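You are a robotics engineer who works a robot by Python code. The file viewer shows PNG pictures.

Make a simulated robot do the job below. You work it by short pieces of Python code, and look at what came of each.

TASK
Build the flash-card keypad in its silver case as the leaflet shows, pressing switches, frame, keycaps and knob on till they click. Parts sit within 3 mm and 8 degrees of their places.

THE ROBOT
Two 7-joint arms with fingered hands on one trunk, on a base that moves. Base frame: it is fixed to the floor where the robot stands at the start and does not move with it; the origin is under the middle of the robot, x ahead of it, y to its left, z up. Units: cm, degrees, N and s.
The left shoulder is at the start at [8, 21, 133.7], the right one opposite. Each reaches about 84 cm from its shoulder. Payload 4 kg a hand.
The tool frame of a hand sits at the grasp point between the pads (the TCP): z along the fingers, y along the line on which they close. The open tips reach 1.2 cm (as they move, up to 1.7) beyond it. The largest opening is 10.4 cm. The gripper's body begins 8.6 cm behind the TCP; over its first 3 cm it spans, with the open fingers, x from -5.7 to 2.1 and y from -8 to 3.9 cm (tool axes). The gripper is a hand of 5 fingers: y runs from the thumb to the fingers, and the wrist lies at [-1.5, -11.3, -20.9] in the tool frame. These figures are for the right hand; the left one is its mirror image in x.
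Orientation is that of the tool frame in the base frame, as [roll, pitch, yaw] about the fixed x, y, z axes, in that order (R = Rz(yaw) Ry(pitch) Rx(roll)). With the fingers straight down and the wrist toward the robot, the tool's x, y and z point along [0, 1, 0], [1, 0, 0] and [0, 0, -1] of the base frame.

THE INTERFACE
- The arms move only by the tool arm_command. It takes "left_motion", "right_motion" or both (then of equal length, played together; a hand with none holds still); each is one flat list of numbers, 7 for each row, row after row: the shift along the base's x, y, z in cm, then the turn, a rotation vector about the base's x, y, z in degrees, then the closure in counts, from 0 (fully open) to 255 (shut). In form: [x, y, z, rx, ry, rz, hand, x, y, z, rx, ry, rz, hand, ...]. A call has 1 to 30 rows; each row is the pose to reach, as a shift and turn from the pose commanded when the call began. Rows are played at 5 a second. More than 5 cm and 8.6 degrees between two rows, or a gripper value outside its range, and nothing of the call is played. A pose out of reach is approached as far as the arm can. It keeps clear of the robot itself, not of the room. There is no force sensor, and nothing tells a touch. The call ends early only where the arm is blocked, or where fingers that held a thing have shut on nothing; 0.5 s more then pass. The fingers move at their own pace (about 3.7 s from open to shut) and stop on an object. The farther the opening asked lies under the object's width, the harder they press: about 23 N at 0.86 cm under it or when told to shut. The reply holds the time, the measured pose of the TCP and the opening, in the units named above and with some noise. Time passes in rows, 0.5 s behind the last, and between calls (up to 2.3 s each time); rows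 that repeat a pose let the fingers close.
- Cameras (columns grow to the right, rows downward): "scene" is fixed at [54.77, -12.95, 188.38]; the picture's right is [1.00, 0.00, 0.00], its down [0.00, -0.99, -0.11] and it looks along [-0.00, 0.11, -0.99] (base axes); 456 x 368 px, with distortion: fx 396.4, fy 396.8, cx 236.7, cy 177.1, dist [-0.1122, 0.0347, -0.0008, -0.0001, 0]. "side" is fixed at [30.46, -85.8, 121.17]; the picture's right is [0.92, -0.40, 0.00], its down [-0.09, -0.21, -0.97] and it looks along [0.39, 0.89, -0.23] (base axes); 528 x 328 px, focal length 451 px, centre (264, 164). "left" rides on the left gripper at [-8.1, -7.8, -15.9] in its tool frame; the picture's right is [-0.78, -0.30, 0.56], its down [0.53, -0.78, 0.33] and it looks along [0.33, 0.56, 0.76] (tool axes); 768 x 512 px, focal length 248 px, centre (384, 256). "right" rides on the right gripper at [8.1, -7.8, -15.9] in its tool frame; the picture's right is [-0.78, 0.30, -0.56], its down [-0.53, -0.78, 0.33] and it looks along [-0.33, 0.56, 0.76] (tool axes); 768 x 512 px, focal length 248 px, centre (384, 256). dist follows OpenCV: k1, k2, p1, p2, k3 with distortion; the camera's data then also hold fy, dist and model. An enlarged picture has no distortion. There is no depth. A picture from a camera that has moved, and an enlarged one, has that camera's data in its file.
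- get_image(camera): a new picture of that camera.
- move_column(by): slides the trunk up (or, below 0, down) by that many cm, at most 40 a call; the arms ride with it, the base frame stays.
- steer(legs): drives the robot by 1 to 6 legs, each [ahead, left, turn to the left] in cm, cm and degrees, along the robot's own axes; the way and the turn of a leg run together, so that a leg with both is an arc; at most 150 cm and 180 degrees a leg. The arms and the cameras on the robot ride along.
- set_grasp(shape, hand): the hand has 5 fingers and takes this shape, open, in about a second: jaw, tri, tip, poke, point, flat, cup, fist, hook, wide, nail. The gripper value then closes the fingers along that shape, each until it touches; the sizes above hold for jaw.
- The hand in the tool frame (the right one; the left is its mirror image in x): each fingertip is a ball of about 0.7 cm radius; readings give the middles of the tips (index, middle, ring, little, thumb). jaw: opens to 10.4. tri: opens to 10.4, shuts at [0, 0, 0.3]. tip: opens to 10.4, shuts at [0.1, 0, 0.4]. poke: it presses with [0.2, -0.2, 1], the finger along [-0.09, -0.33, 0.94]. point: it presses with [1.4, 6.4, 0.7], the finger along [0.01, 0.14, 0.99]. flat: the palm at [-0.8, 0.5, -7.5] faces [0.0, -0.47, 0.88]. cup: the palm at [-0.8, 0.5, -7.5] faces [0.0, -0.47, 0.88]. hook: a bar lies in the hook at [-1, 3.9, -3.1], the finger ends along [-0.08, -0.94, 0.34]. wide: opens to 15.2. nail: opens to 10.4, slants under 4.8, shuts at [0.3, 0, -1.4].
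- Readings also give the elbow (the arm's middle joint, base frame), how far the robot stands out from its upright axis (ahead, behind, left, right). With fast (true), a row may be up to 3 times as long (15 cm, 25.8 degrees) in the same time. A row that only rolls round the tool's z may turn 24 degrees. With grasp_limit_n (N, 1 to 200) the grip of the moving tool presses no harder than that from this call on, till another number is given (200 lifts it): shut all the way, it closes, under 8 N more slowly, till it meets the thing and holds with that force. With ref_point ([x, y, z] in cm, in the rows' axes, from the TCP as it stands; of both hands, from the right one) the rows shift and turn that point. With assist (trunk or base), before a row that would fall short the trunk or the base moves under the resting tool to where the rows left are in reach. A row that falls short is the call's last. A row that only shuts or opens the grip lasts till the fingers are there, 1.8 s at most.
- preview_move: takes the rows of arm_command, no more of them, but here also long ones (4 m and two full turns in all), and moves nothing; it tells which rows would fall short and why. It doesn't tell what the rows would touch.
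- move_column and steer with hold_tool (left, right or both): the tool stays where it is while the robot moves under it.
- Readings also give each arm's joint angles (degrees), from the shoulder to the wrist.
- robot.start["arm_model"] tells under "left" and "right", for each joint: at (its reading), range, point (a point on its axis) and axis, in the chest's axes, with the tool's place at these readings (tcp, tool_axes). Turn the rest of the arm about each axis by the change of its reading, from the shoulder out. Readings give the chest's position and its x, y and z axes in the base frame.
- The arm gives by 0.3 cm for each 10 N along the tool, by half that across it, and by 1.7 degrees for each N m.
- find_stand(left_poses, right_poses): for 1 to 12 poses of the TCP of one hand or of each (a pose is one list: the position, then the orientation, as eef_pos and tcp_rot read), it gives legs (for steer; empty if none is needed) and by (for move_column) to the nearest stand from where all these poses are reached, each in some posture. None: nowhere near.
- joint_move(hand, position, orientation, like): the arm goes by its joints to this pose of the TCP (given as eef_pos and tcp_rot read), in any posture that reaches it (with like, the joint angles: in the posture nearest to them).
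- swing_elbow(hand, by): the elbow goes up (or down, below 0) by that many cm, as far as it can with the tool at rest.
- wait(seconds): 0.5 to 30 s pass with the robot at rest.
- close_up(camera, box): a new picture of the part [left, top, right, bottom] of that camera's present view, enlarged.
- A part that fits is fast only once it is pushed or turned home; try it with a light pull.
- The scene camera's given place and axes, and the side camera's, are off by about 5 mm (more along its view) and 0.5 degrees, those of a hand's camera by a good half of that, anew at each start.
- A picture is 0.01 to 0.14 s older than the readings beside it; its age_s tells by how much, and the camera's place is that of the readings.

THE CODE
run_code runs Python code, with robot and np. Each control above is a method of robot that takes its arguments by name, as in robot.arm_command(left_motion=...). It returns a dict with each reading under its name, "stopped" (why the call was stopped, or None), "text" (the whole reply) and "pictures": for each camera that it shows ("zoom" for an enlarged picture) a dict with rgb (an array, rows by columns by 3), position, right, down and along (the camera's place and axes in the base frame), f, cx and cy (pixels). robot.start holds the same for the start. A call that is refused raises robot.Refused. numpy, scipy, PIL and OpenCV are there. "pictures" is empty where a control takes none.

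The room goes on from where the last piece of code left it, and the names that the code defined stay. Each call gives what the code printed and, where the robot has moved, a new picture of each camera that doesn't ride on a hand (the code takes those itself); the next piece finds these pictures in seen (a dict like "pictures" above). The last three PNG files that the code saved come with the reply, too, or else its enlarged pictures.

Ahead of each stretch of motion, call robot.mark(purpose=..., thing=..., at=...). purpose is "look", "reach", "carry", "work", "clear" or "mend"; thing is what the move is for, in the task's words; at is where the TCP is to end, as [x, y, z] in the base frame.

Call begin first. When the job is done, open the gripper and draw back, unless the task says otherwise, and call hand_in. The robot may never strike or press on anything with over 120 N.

Request:
begin()

```text
The code runs in /workdir/runs/start0.
t: 0.0
left_eef_pos: [55.66, 20.23, 115.87]
left_tcp_rot: [-179.9, 0.0, 90.0]
left_finger_gap: 10.36
left_shape: jaw
left_fingertips: [[-0.58, 5.77, 0.27], [1.0, 5.85, 0.43], [2.77, 6.04, 0.05], [4.26, 5.68, -1.87], [-0.04, -5.9, 0.19]]
left_joint angles: [4.9, 46.1, -4.9, 98.4, 3.9, -107.3, 2.1]
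left_elbow: [28.68, 22.64, 111.45]
right_eef_pos: [40.57, -22.8, 110.79]
right_tcp_rot: [-179.8, -0.1, 90.0]
right_finger_gap: 10.35
right_shape: jaw
right_fingertips: [[0.56, 5.86, 0.31], [-1.06, 5.9, 0.45], [-2.85, 5.88, -0.04], [-4.3, 5.71, -1.84], [0.07, -5.89, 0.29]]
right_joint angles: [17.9, 20.0, -9.5, 130.8, 8.7, -113.4, -1.7]
right_elbow: [15.88, -23.82, 104.88]
trunk travel left (down, up): [-71.2, 12.8]
robot x, y, heading: [0.03, -0.08, -0.3]
stands out: [63.3, 27.0, 28.0, 29.1]
chest position: [0.49, 0.08, 133.68]
chest axes: [[1.0, 0.0, -0.0024], [0.0, 1.0, 0.0001], [0.0024, -0.0001, 1.0]]
at 0 s; pictures: scene, side
```

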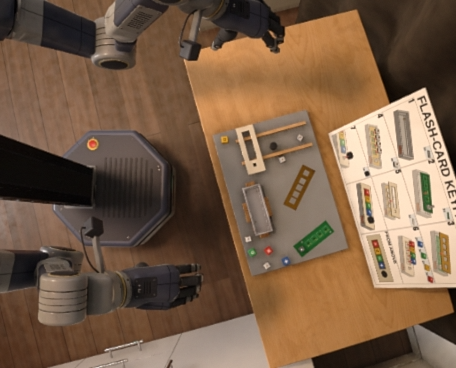

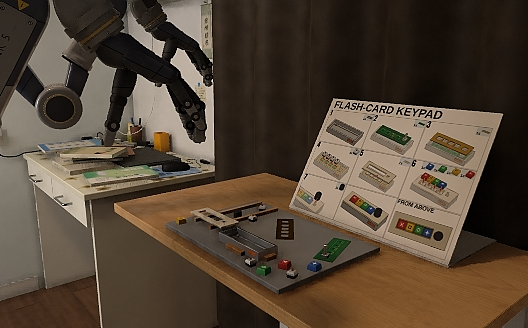

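```python
from PIL import Image
import cv2
print(robot.start.keys())
def save(p,name): Image.fromarray(p['rgb']).save(name)
r=robot.close_up(camera='side',box=[285,90,510,270]); p=r['pictures']['zoom']; print({k:v for k,v in p.items() if k!='rgb'},p['rgb'].shape); save(p,'a.png')
r=robot.close_up(camera='scene',box=[200,100,360,285]); p=r['pictures']['zoom']; print({k:v for k,v in p.items() if k!='rgb'},p['rgb'].shape); save(p,'b.png')
r=robot.close_up(camera='side',box=[160,190,385,300]); p=r['pictures']['zoom']; save(p,'c.png')
print(r['text'])
print(robot.start['arm_model'])
```

```text
dict_keys(['stopped', 'text', 't', 'left_eef_pos', 'left_tcp_rot', 'left_finger_gap', 'left_shape', 'left_fingertips', 'left_joint angles', 'left_elbow', 'right_eef_pos', 'right_tcp_rot', 'right_finger_gap', 'right_shape', 'right_fingertips', 'right_joint angles', 'right_elbow', 'trunk travel left (down, up)', 'robot x, y, heading', 'stands out', 'chest position', 'chest axes', 'pictures', 'arm_model'])
{'position': array([ 30.46, -85.8 , 121.17]), 'right': array([ 0.9184, -0.3957,  0.    ]), 'down': array([-0.0899, -0.2087, -0.9738]), 'along': array([ 0.3853,  0.8944, -0.2273]), 'f': 821.1, 'cx': 46.9, 'cy': 134.8, 'age_s': 0.034} (328, 528, 3)
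{'position': array([ 54.77, -12.95, 188.38]), 'right': array([1.    , 0.0047, 0.    ]), 'down': array([ 0.0046, -0.994 , -0.1094]), 'along': array([-5.000e-04,  1.094e-01, -9.940e-01]), 'f': 784.9, 'cx': 140.1, 'cy': 154.7, 'age_s': 0.034} (373, 456, 3)
2.35 times; it has an f, cx and cy of its own
{'left': {'at': [4.93, 46.14, -4.92, 98.44, 3.92, -107.29, 2.09], 'range': [[-107.0, 107.0], [-66.0, 124.0], [-147.0, 147.0], [2.0, 147.0], [-164.0, 164.0], [-115.0, 115.0], [-172.0, 172.0]], 'point': [[7.66, 21.01, 7.03], [7.67, 21.01, 0.03], [14.15, 21.57, -6.19], [27.89, 22.92, -22.15], [31.83, 22.47, -13.18], [43.67, 21.76, 3.42], [47.9, 21.76, -2.16]], 'axis': [[-0.0024, 0.0001, 1.0], [0.0859, -0.9963, 0.0003], [-0.72, -0.0619, 0.6912], [0.0266, -0.9977, -0.0617], [-0.5803, 0.0348, -0.8136], [-0.0291, -0.9993, -0.022], [-0.6047, 0.0, 0.7965]], 'slides': [False, False, False, False, False, False, False], 'tcp': [55.09, 20.26, -17.46], 'tool_axes': [[0.0, 1.0, -0.0001], [1.0, 0.0, 0.0036], [0.0036, -0.0001, -1.0]]}, 'right': {'at': [17.85, 20.03, -9.54, 130.84, 8.66, -113.39, -1.67], 'range': [[-107.0, 107.0], [-66.0, 124.0], [-147.0, 147.0], [2.0, 147.0], [-164.0, 164.0], [-115.0, 115.0], [-172.0, 172.0]], 'point': [[7.66, -20.99, 7.03], [7.67, -20.99, 0.03], [10.63, -21.94, -8.42], [15.66, -23.89, -28.81], [18.65, -23.82, -19.47], [28.65, -24.37, -1.7], [32.89, -24.37, -7.28]], 'axis': [[0.0024, -0.0001, -1.0], [-0.3065, -0.9519, -0.0007], [0.3282, -0.105, -0.9387], [-0.1542, -0.9864, 0.0565], [0.4904, -0.0268, 0.8711], [-0.0233, -0.9996, -0.0176], [0.6049, 0.0, -0.7963]], 'slides': [False, False, False, False, False, False, False], 'tcp': [40.08, -22.87, -22.58], 'tool_axes': [[0.0001, 1.0, 0.0], [1.0, -0.0001, 0.0039], [0.0039, 0.0, -1.0]]}}
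at 0 s; pictures: a.png, b.png, c.png
```

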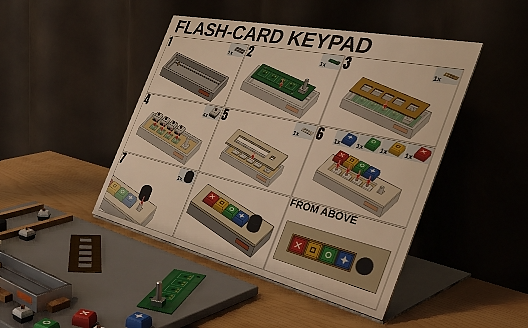

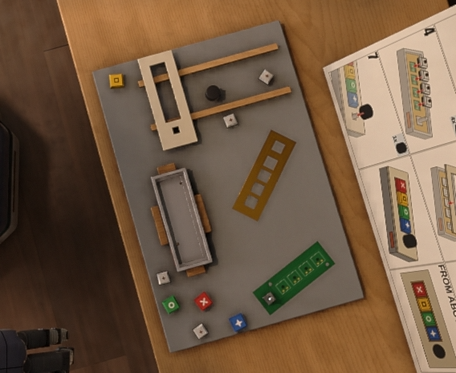

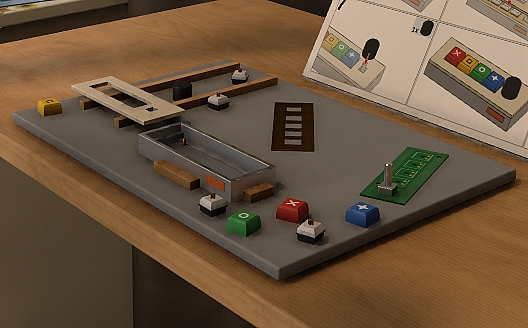

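```python
def zoom(cam,box):
    return robot.close_up(camera=cam,box=[float(b) for b in box])['pictures']['zoom']
def up(a,s): return cv2.resize(a,None,fx=s,fy=s,interpolation=cv2.INTER_CUBIC)
def zc(cam,cx,cy,w):
    h=w*(328/528 if cam=='side' else 368/456 if cam=='scene' else 512/768)
    return zoom(cam,[cx-w/2,cy-h/2,cx+w/2,cy+h/2])
cs=[(348,131),(395,137),(455,146),(335,163),(381,173),(438,184),(315,197),(368,208),(424,227)]
ims=[zc('side',x,y,80)['rgb'] for x,y in cs]
print([i.shape for i in ims])
Image.fromarray(up(np.vstack([np.hstack(ims[0:2]),np.hstack(ims[2:4])]),1.5)).save('a.png')
Image.fromarray(up(np.vstack([np.hstack(ims[4:6]),np.hstack(ims[6:8])]),1.5)).save('b.png')
Image.fromarray(up(ims[8],1.5)).save('c.png')
```

```text
[(328, 528, 3), (328, 528, 3), (328, 528, 3), (328, 528, 3), (328, 528, 3), (328, 528, 3), (328, 528, 3), (328, 528, 3), (328, 528, 3)]
at 0 s; pictures: a.png, b.png, c.png
```

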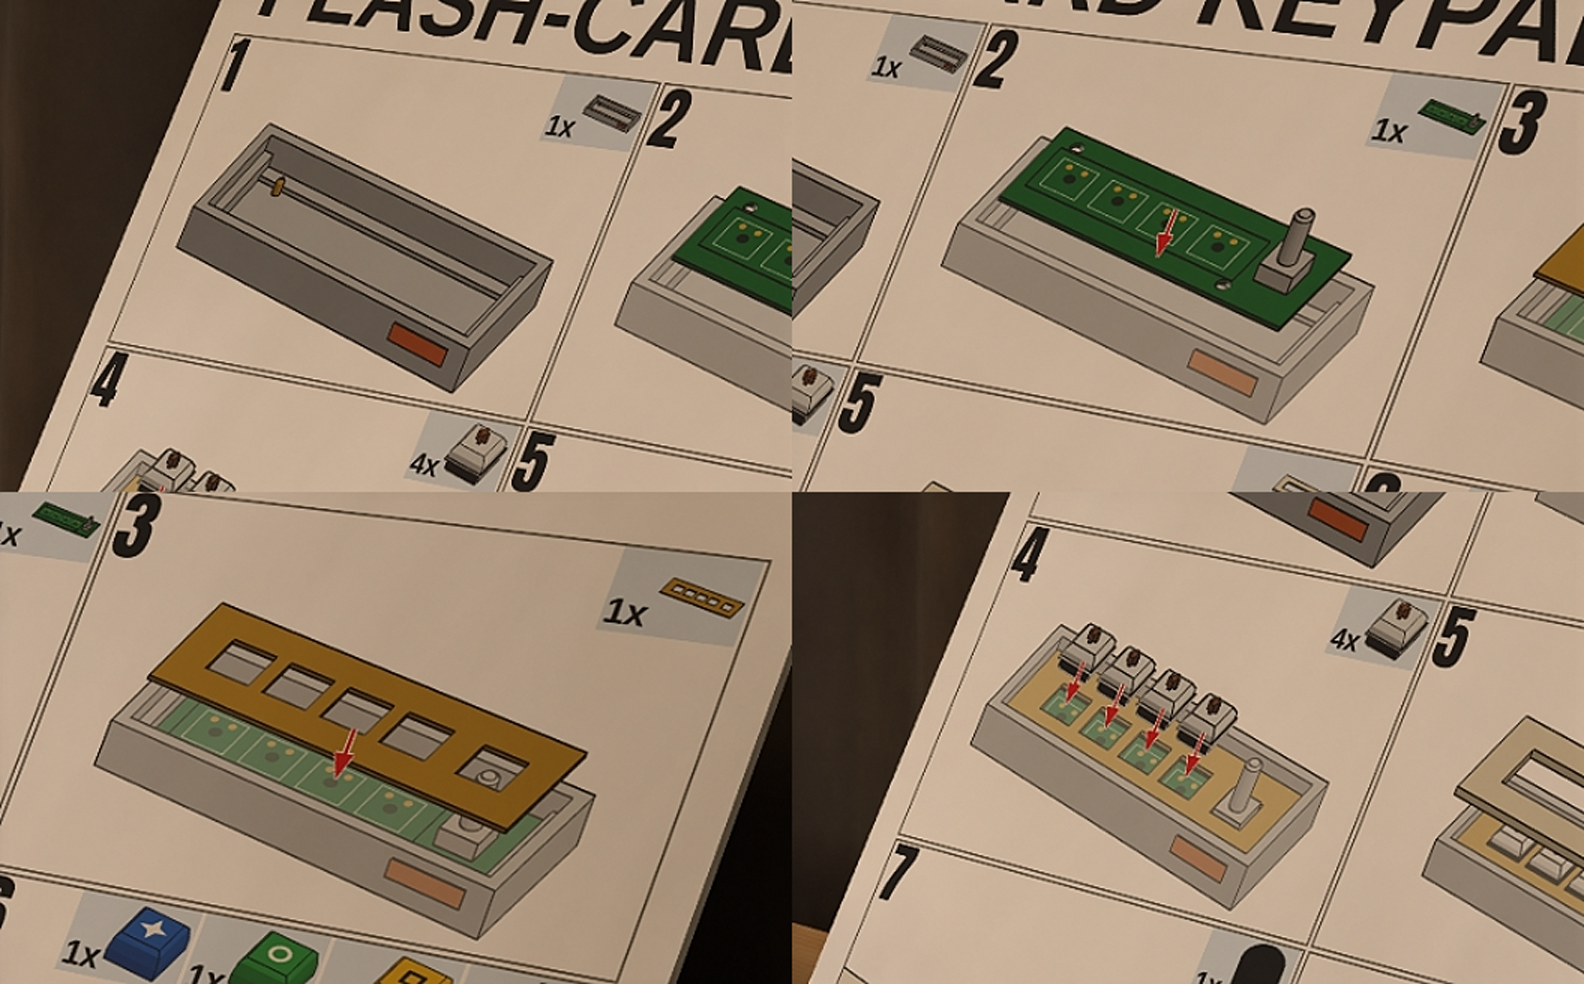

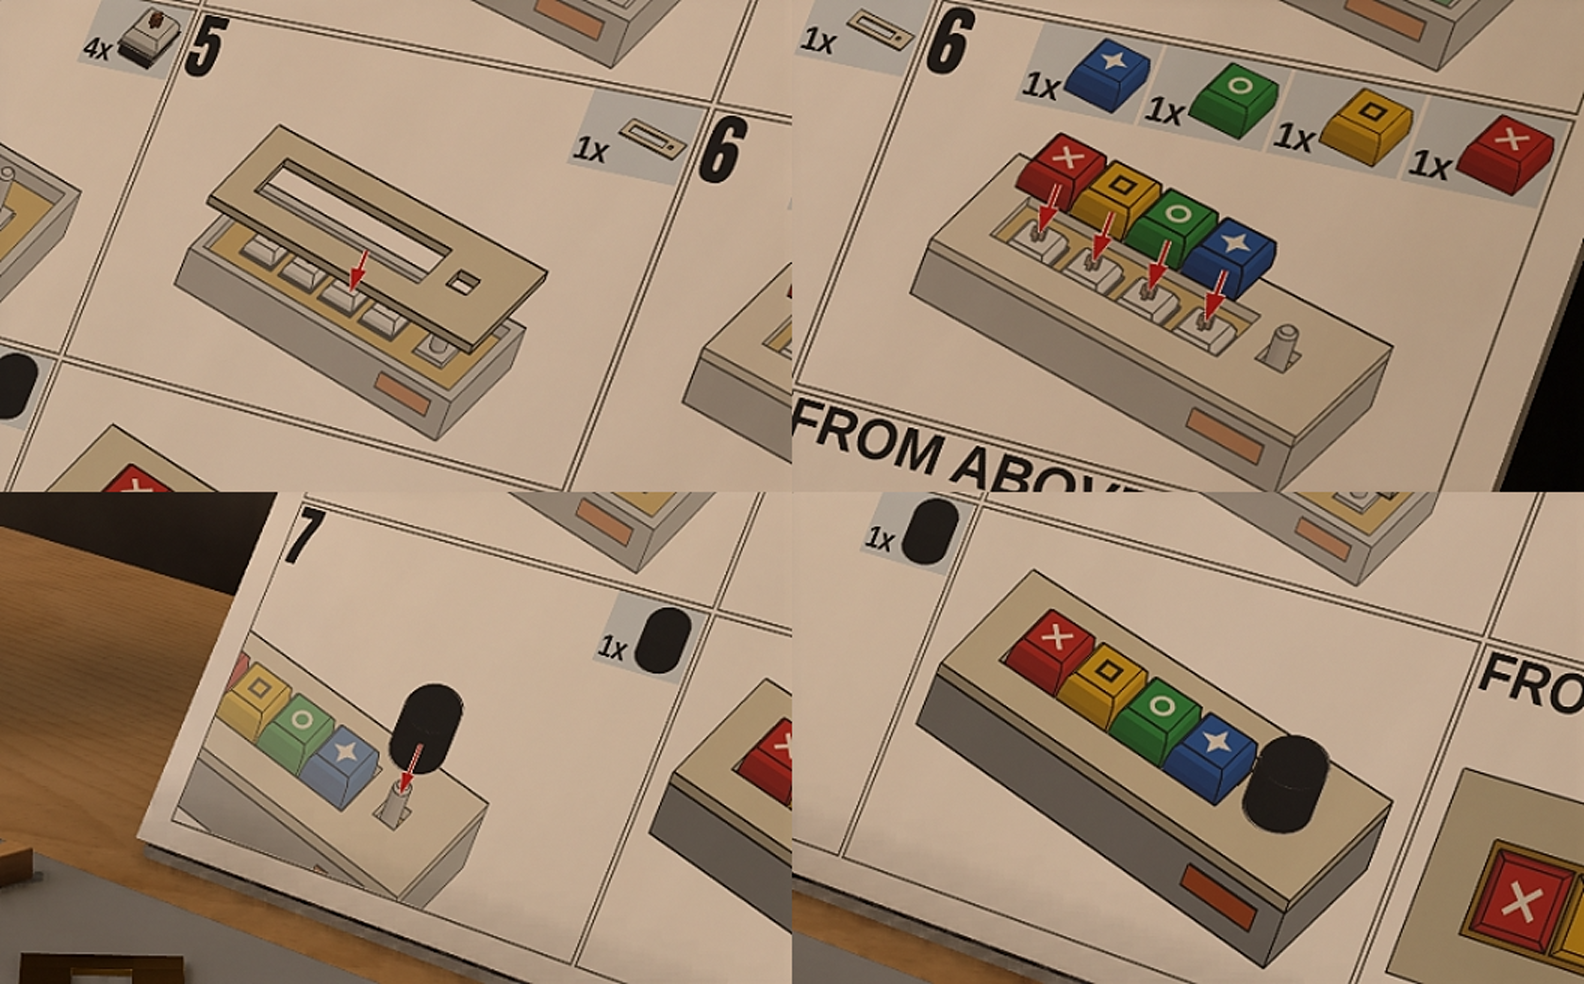

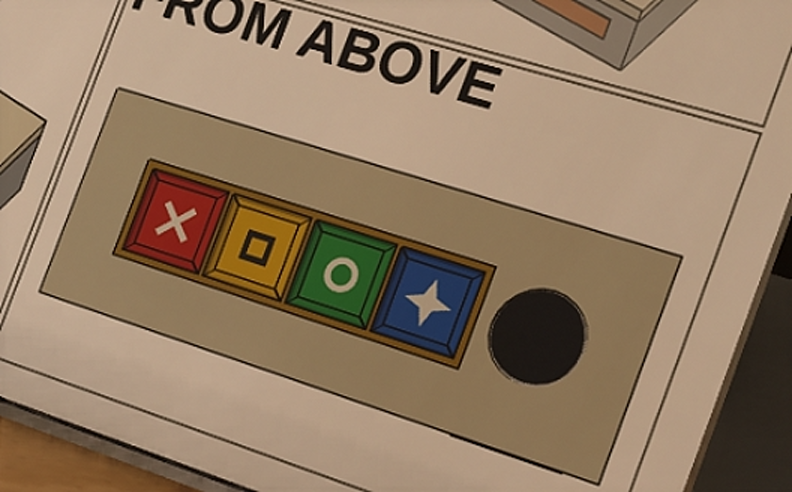

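```python
Z={}
Z['s1']=zc('scene',250,150,76); Z['s2']=zc('scene',295,150,76); Z['s3']=zc('scene',258,210,76); Z['s4']=zc('scene',305,205,76)
Z['s5']=zc('scene',268,250,76); Z['s6']=zc('scene',318,240,76)
print(Z['s1']['rgb'].shape,Z['s1']['f'])
Image.fromarray(up(np.hstack([Z['s1']['rgb'],Z['s2']['rgb']]),2)).save('a.png')
Image.fromarray(up(np.hstack([Z['s3']['rgb'],Z['s4']['rgb']]),2)).save('b.png')
Image.fromarray(up(np.hstack([Z['s5']['rgb'],Z['s6']['rgb']]),2)).save('c.png')
```

```text
(373, 456, 3) 2369.0
at 0 s; pictures: a.png, b.png, c.png
```

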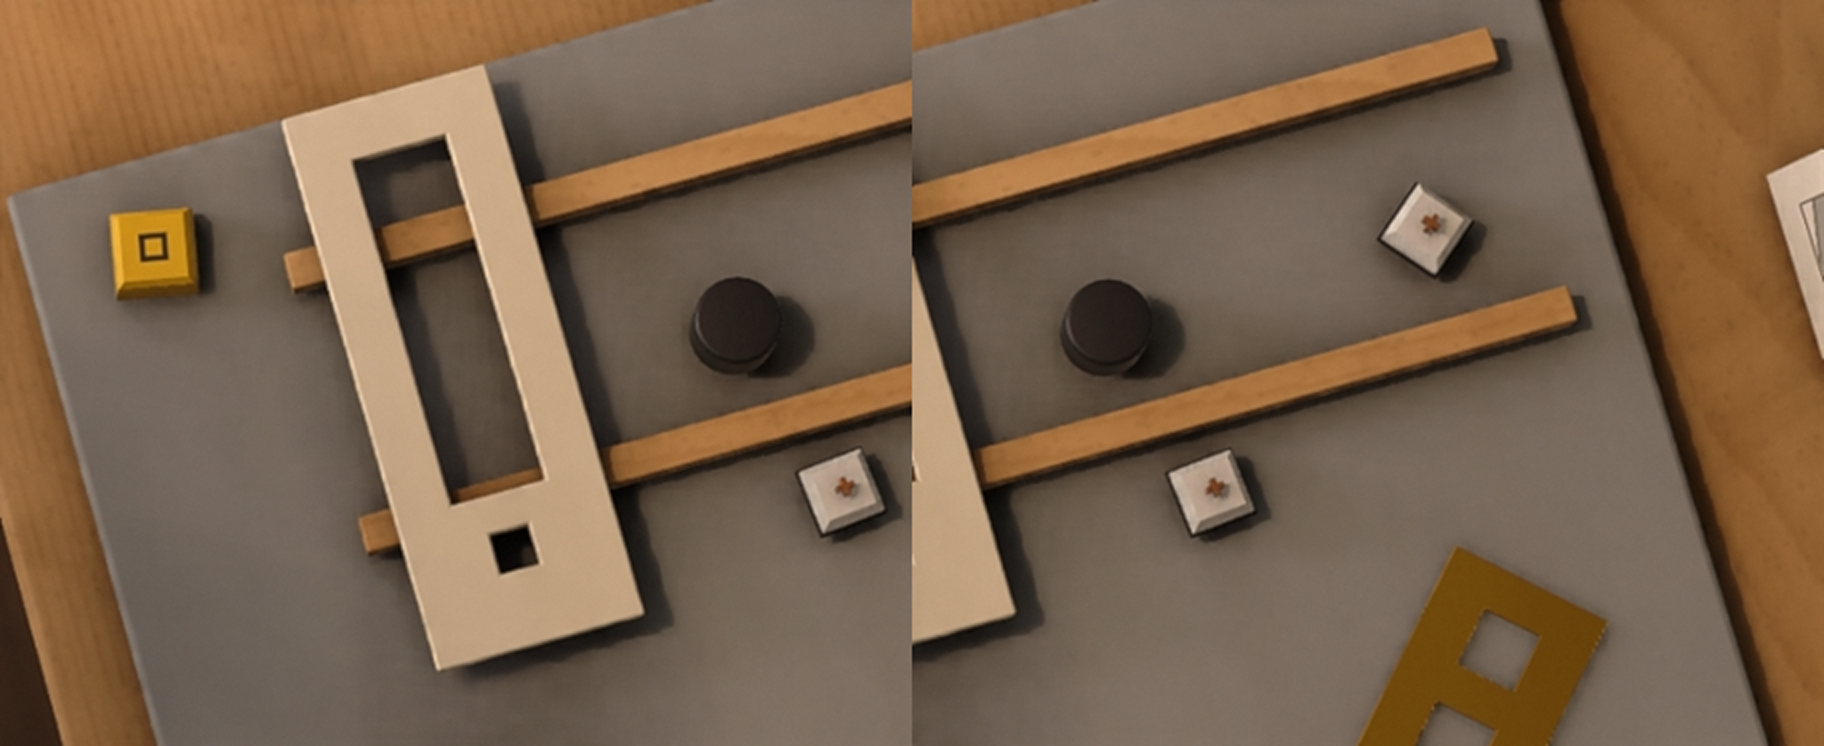

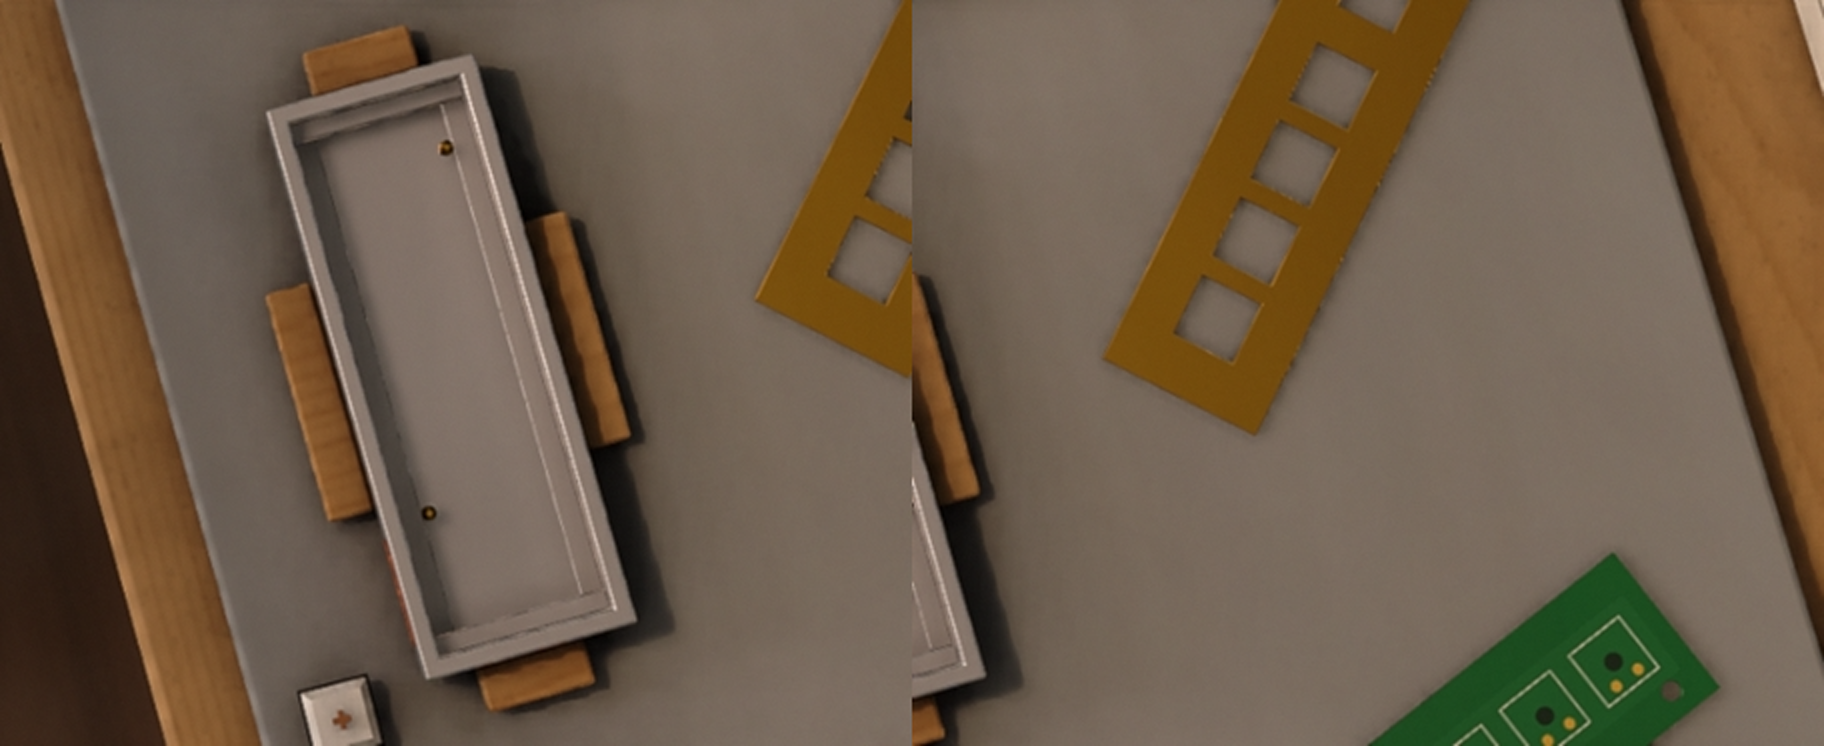

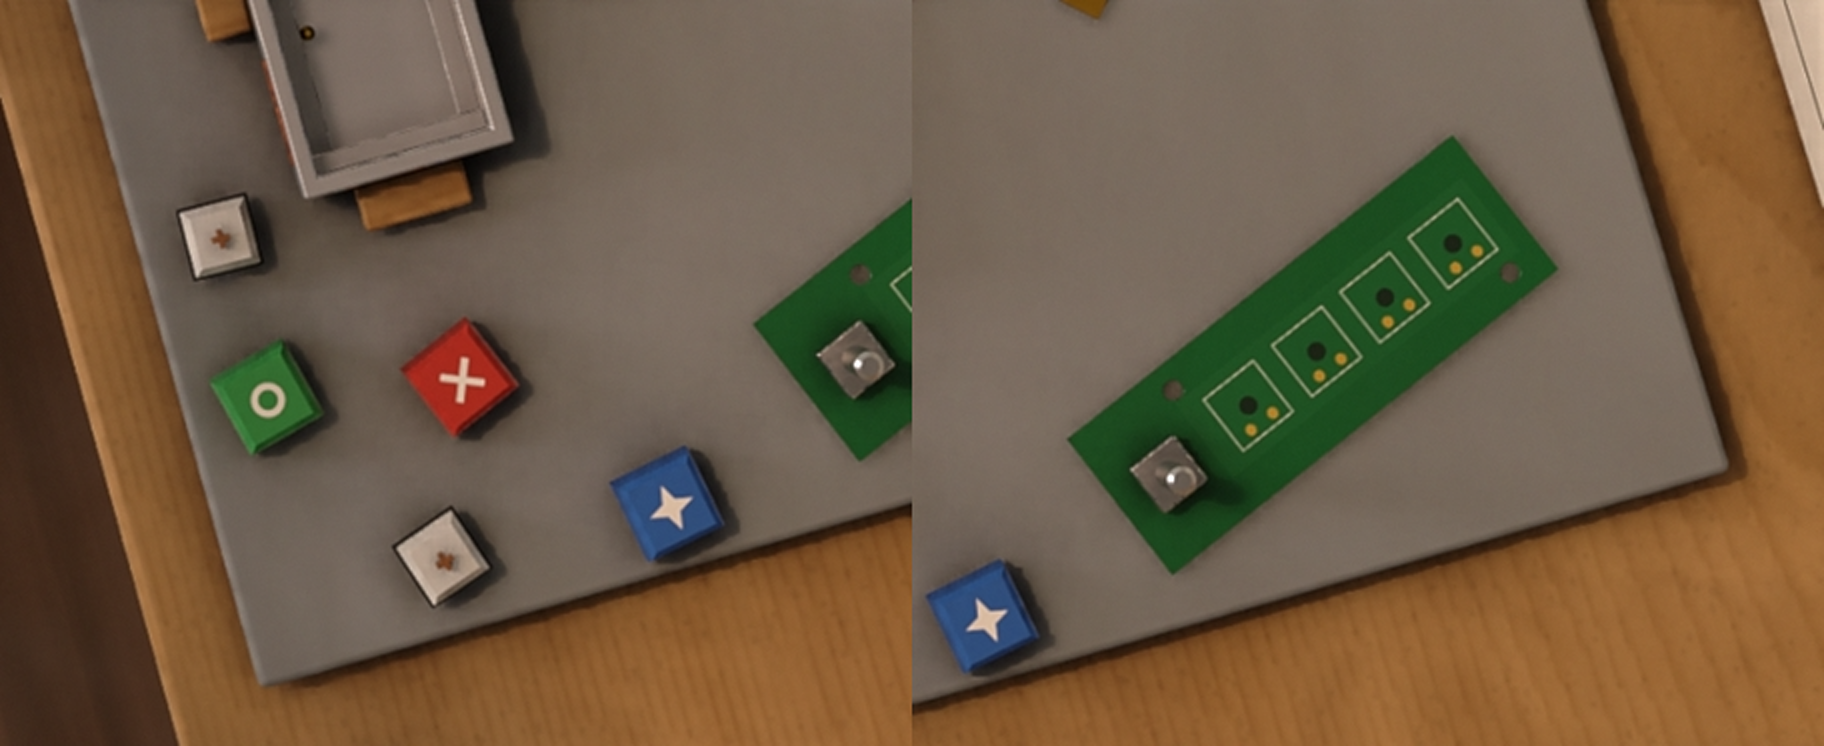

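```python
Z['d1']=zc('side',203,220,88); Z['d2']=zc('side',260,215,88); Z['d3']=zc('side',250,246,88); Z['d4']=zc('side',280,272,88)
Z['d5']=zc('side',340,255,88); Z['d6']=zc('side',290,232,88)
Image.fromarray(up(np.hstack([Z['d1']['rgb'],Z['d2']['rgb']]),1.75)).save('a.png')
Image.fromarray(up(np.hstack([Z['d3']['rgb'],Z['d4']['rgb']]),1.75)).save('b.png')
Image.fromarray(up(np.hstack([Z['d5']['rgb'],Z['d6']['rgb']]),1.75)).save('c.png')
```

```text
at 0 s; pictures: a.png, b.png, c.png
```

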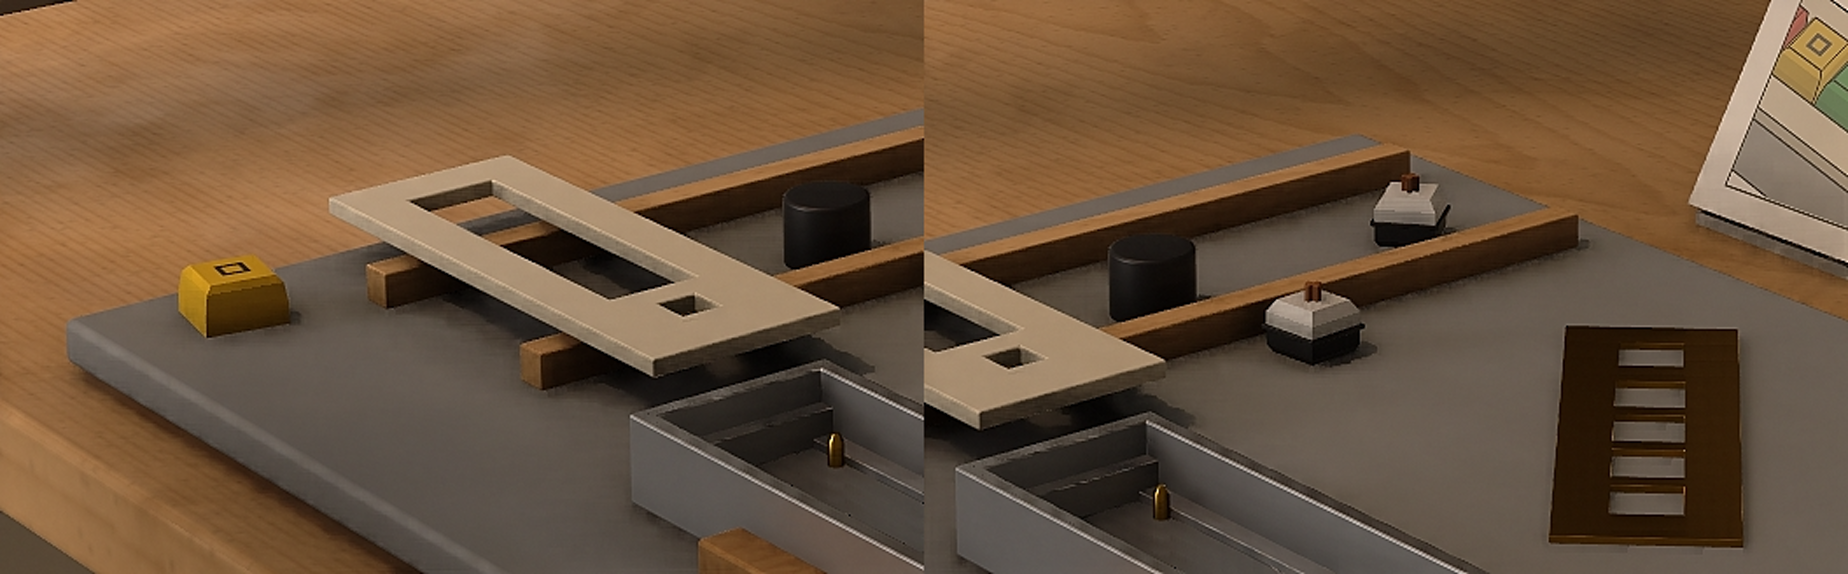

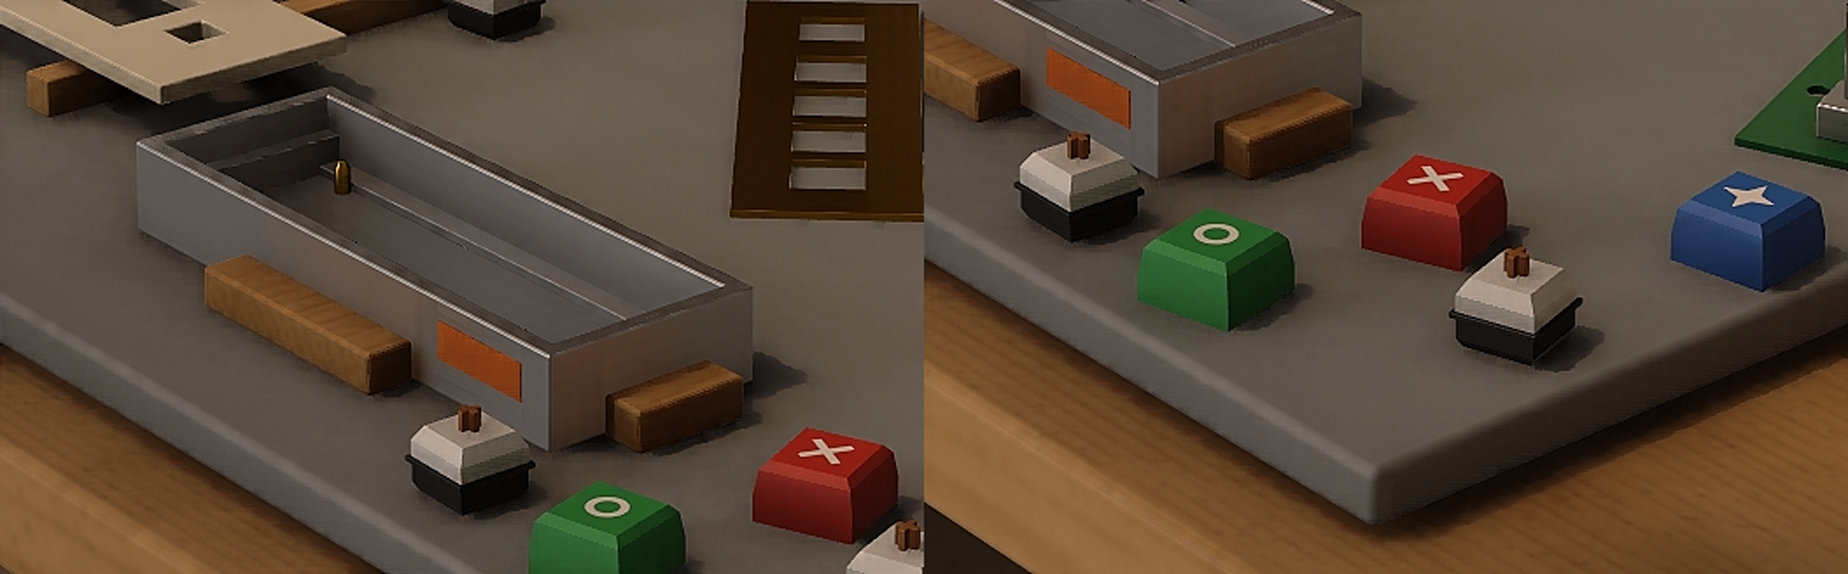

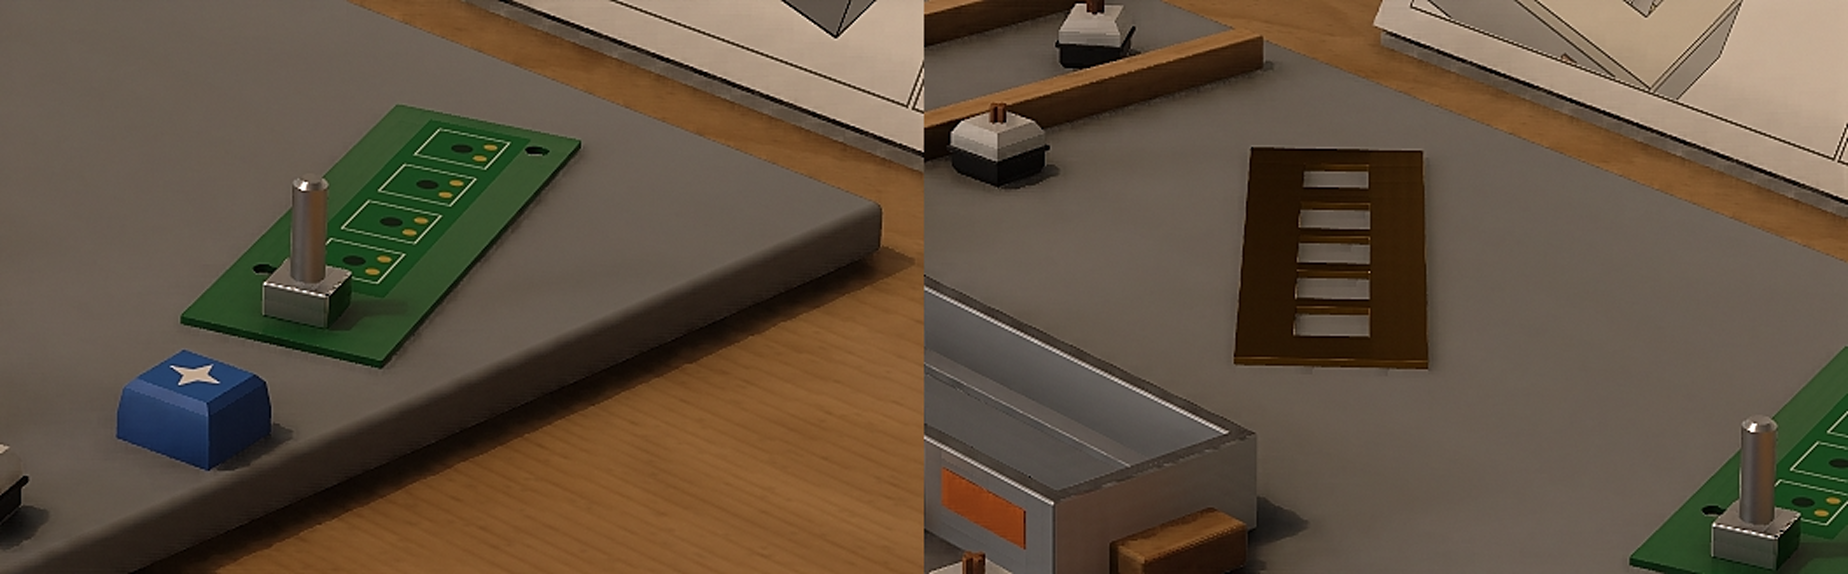

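```python
from scipy.spatial.transform import Rotation as Ro
from scipy.optimize import least_squares
np.set_printoptions(precision=3,suppress=True,linewidth=160)
A=np.array
def ray(p,u,v):
    d=A(p['along'])+A(p['right'])*(u-p['cx'])/p['f']+A(p['down'])*(v-p['cy'])/p['f']
    return A(p['position'],float),d/np.linalg.norm(d)
def proj(p,X):
    d=A(X,float)-A(p['position']); z=d@A(p['along'])
    return np.stack([p['cx']+p['f']*(d@A(p['right']))/z,p['cy']+p['f']*(d@A(p['down']))/z],-1)
def tri(rays):
    M=np.zeros((3,3));b=np.zeros(3)
    for o,d in rays:
        P=np.eye(3)-np.outer(d,d);M+=P;b+=P@o
    X=np.linalg.solve(M,b)
    return X,[ (np.eye(3)-np.outer(d,d))@(X-o) for o,d in rays]
def onz(p,u,v,z):
    o,d=ray(p,u,v);return o+d*(z-o[2])/d[2]
def S(k,u,v): return (k,(u%912)/2,v/2)
def D(k,u,v): return (k,(u%924)/1.75,v/1.75)
C={
'fr1':(S('s1',283,121),D('d1',329,199)),'fr2':(S('s1',484,65),D('d1',508,155)),'fr3':(S('s1',643,614),D('d1',839,308)),'fr4':(S('s1',439,669),D('d1',653,360)),
'ca1':(S('s3',267,111),D('d3',137,142)),'ca2':(S('s3',473,55),D('d3',331,87)),'ca3':(S('s3',636,622),D('d3',753,287)),'ca4':(S('s3',427,679),D('d3',551,351)),
'pin':(S('s3',446,146),D('d3',342,160)),
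'pl1':(S('s2',1458,547),D('d6',1251,148)),'pl2':(S('s2',1607,622),D('d6',1423,151)),'pl3':(S('s4',1256,434),D('d6',1428,361)),'pl4':(S('s4',1104,357),D('d6',1234,357)),
'pc1':(S('s6',1068,438),D('d5',181,319)),'pc2':(S('s6',1452,136),D('d5',397,105)),'pc3':(S('s6',1557,268),D('d5',581,140)),'pc4':(S('s6',1173,574),D('d5',383,361)),
'shaft':(S('s6',1180,478),D('d5',310,180)),
'yel':(S('s1',153,246),D('d1',231,268)),'grn':(S('s5',268,399),D('d4',1215,234)),'red':(S('s5',462,380),D('d4',1435,178)),'blu':(S('s5',671,507),D('d4',1749,195)),
'swA':(S('s1',847,487),D('d2',1313,284)),'swB':(S('s2',1432,222),D('d2',1410,175)),'swC':(S('s5',221,238),D('d4',1078,134)),'swD':(S('s5',446,561),D('d4',1517,251)),
'knob':(S('s1',737,320),D('d1',826,194)),
'mat1':(S('s1',8,197),D('d1',68,322)),'mat4':(S('s5',262,685),D('d4',1376,472)),'mat3':(S('s6',1727,467),D('d5',881,205)),
'rail1':(S('s2',1577,320),D('d2',1578,215)),'rail2':(S('s1',368,553),D('d1',541,355)),
}
P={}
for k,(a,b) in C.items():
    X,e=tri([ray(Z[a[0]],*a[1:]),ray(Z[b[0]],*b[1:])]);P[k]=X;print(k,X,e[0])
for n in ['fr','ca','pl','pc']:
    print(n,[round(np.linalg.norm(P[n+str(i+1)]-P[n+str((i+1)%4+1)]),2) for i in range(4)])
for c in ['left','right']:
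    p=robot.get_image(camera=c)['pictures'][c]; Z[c+'0']=p; save(p,c+'.png'); print({k:v for k,v in p.items() if k!='rgb'})
```

```text
fr1 [54.075 10.931 87.034] [-0.302  0.08   0.02 ]
fr2 [58.473 12.191 87.072] [-0.286  0.084  0.01 ]
fr3 [61.922  0.132 87.075] [-0.267  0.094 -0.008]
fr4 [57.534 -1.088 87.042] [-0.261  0.083  0.002]
ca1 [55.92  -4.632 87.431] [-0.242  0.076  0.003]
ca2 [60.313 -3.396 87.441] [-0.256  0.089 -0.006]
ca3 [ 63.789 -15.42   87.432] [-0.206  0.087 -0.021]
ca4 [ 59.389 -16.647  87.5  ] [-0.184  0.071 -0.011]
pin [59.8   -5.307 86.702] [-0.228  0.08  -0.006]
pl1 [71.768  1.832 85.83 ] [-0.26   0.11  -0.028]
pl2 [75.05   0.174 85.844] [-0.224  0.102 -0.032]
pl3 [ 69.871 -10.184  85.81 ] [-0.208  0.094 -0.029]
pl4 [66.553 -8.521 85.8  ] [-0.225  0.094 -0.022]
pc1 [ 69.13  -19.316  85.71 ] [-0.183  0.089 -0.032]
pc2 [ 77.621 -12.715  85.808] [-0.182  0.097 -0.041]
pc3 [ 79.882 -15.583  85.816] [-0.16   0.091 -0.042]
pc4 [ 71.397 -22.227  85.762] [-0.16   0.084 -0.034]
shaft [ 71.184 -20.     88.223] [-0.147  0.076 -0.03 ]
yel [51.257  8.197 86.758] [-0.297  0.074  0.025]
grn [ 58.604 -20.909  86.68 ] [-0.207  0.081 -0.015]
red [ 62.751 -20.488  86.704] [-0.19   0.082 -0.021]
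blu [ 67.2   -23.124  86.717] [-0.166  0.081 -0.029]
swA [66.32   2.907 87.206] [-0.271  0.103 -0.016]
swB [71.064  8.794 87.243] [-0.257  0.102 -0.02 ]
swC [ 57.577 -17.503  87.166] [-0.214  0.079 -0.01 ]
swD [ 62.37  -24.225  87.149] [-0.181  0.081 -0.023]
knob [63.976  6.545 87.204] [-0.262  0.092 -0.007]
mat1 [48.018  9.52  85.57 ] [-0.286  0.064  0.032]
mat4 [ 58.566 -27.042  85.533] [-0.164  0.068 -0.016]
mat3 [ 83.567 -19.877  85.58 ] [-0.148  0.093 -0.048]
rail1 [74.355  6.785 86.474] [-0.249  0.107 -0.028]
rail2 [55.998  1.506 86.461] [-0.269  0.081  0.007]
fr [np.float64(4.58), np.float64(12.54), np.float64(4.55), np.float64(12.51)]
ca [np.float64(4.56), np.float64(12.52), np.float64(4.57), np.float64(12.51)]
pl [np.float64(3.68), np.float64(11.58), np.float64(3.71), np.float64(11.59)]
pc [np.float64(10.76), np.float64(3.65), np.float64(10.78), np.float64(3.69)]
{'position': array([ 47.84,  12.01, 131.83]), 'right': array([-0.295, -0.776, -0.558]), 'down': array([-0.777,  0.534, -0.332]), 'along': array([ 0.555,  0.336, -0.761]), 'f': 247.7, 'cx': 384.0, 'cy': 256.0, 'age_s': 0.027}
{'position': array([ 32.9 , -14.65, 126.88]), 'right': array([ 0.296, -0.777,  0.555]), 'down': array([-0.778, -0.534, -0.332]), 'along': array([ 0.555, -0.333, -0.762]), 'f': 247.7, 'cx': 384.0, 'cy': 256.0, 'age_s': 0.043}
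at 0 s; pictures: left.png, right.png
```

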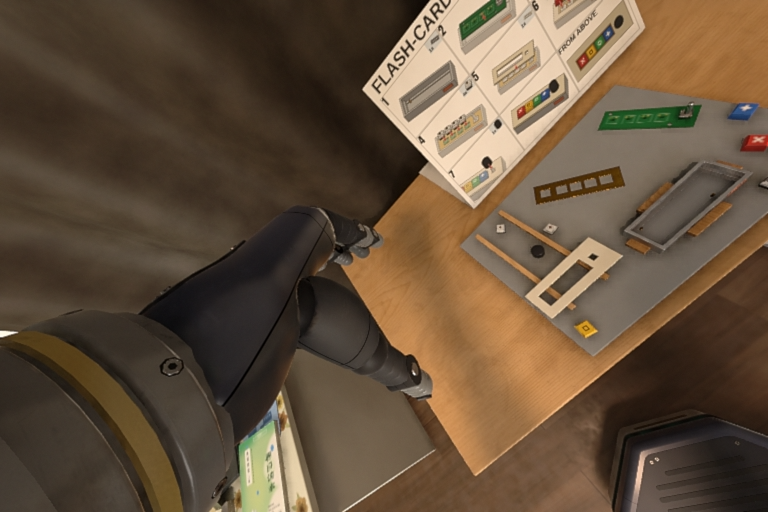

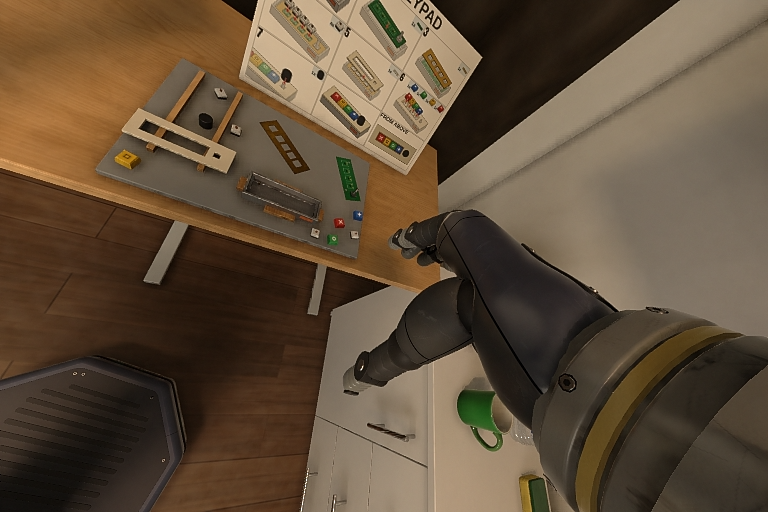

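```python
SZ={'scene':(456,368),'side':(528,328),'left':(768,512),'right':(768,512)}
def camnow(cam):
    return robot.get_image(camera=cam)['pictures'][cam]
def rawpix(cam,X,p=None):
    p=p or camnow(cam)
    d=A(X,float)-A(p['position']); z=d@A(p['along']); x=d@A(p['right'])/z; y=d@A(p['down'])/z
    if cam=='scene':
        r2=x*x+y*y;k=1-0.1122*r2+0.0347*r2*r2;x*=k;y*=k
    return p['cx']+p['f']*x,p['cy']+p['f']*y
def look(cam,X,mag=6):
    u,v=rawpix(cam,X);W,H=SZ[cam];w=W/mag;h=H/mag
    u=min(max(u,w/2),W-w/2);v=min(max(v,h/2),H-h/2)
    p=zc(cam,u,v,w);p['cam']=cam;return p
for k in Z: Z[k]['cam']={'s':'scene','d':'side','l':'left','r':'right'}[k[0]]
Z['l1']=look('left',[58,5.5,87]);Z['l2']=look('left',[60,-10,87],5.3);Z['l3']=look('left',[74.5,-17.5,86]);Z['l4']=look('left',[71,-4,86])
Z['r1']=look('right',[58,5.7,87]);Z['r2']=look('right',[60,-14,87]);Z['r3']=look('right',[72.5,-10,86])
Z['r4']=zc('right',420,240,128)
Image.fromarray(np.vstack([np.hstack([Z['l1']['rgb'],Z['l2']['rgb']]),np.hstack([Z['l3']['rgb'],Z['l4']['rgb']])])).save('a.png')
Image.fromarray(np.vstack([np.hstack([Z['r1']['rgb'],Z['r2']['rgb']]),np.hstack([Z['r3']['rgb'],Z['r4']['rgb']])])).save('b.png')
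a=look('side',[46.5,-22.8,112]);b=look('side',[34.7,-22.8,112]);c=look('scene',[46.5,-22.8,111])
Image.fromarray(up(np.hstack([b['rgb'],a['rgb'],c['rgb'][:328]]),1.3)).save('c.png')
```

```text
at 0 s; pictures: a.png, b.png, c.png
```

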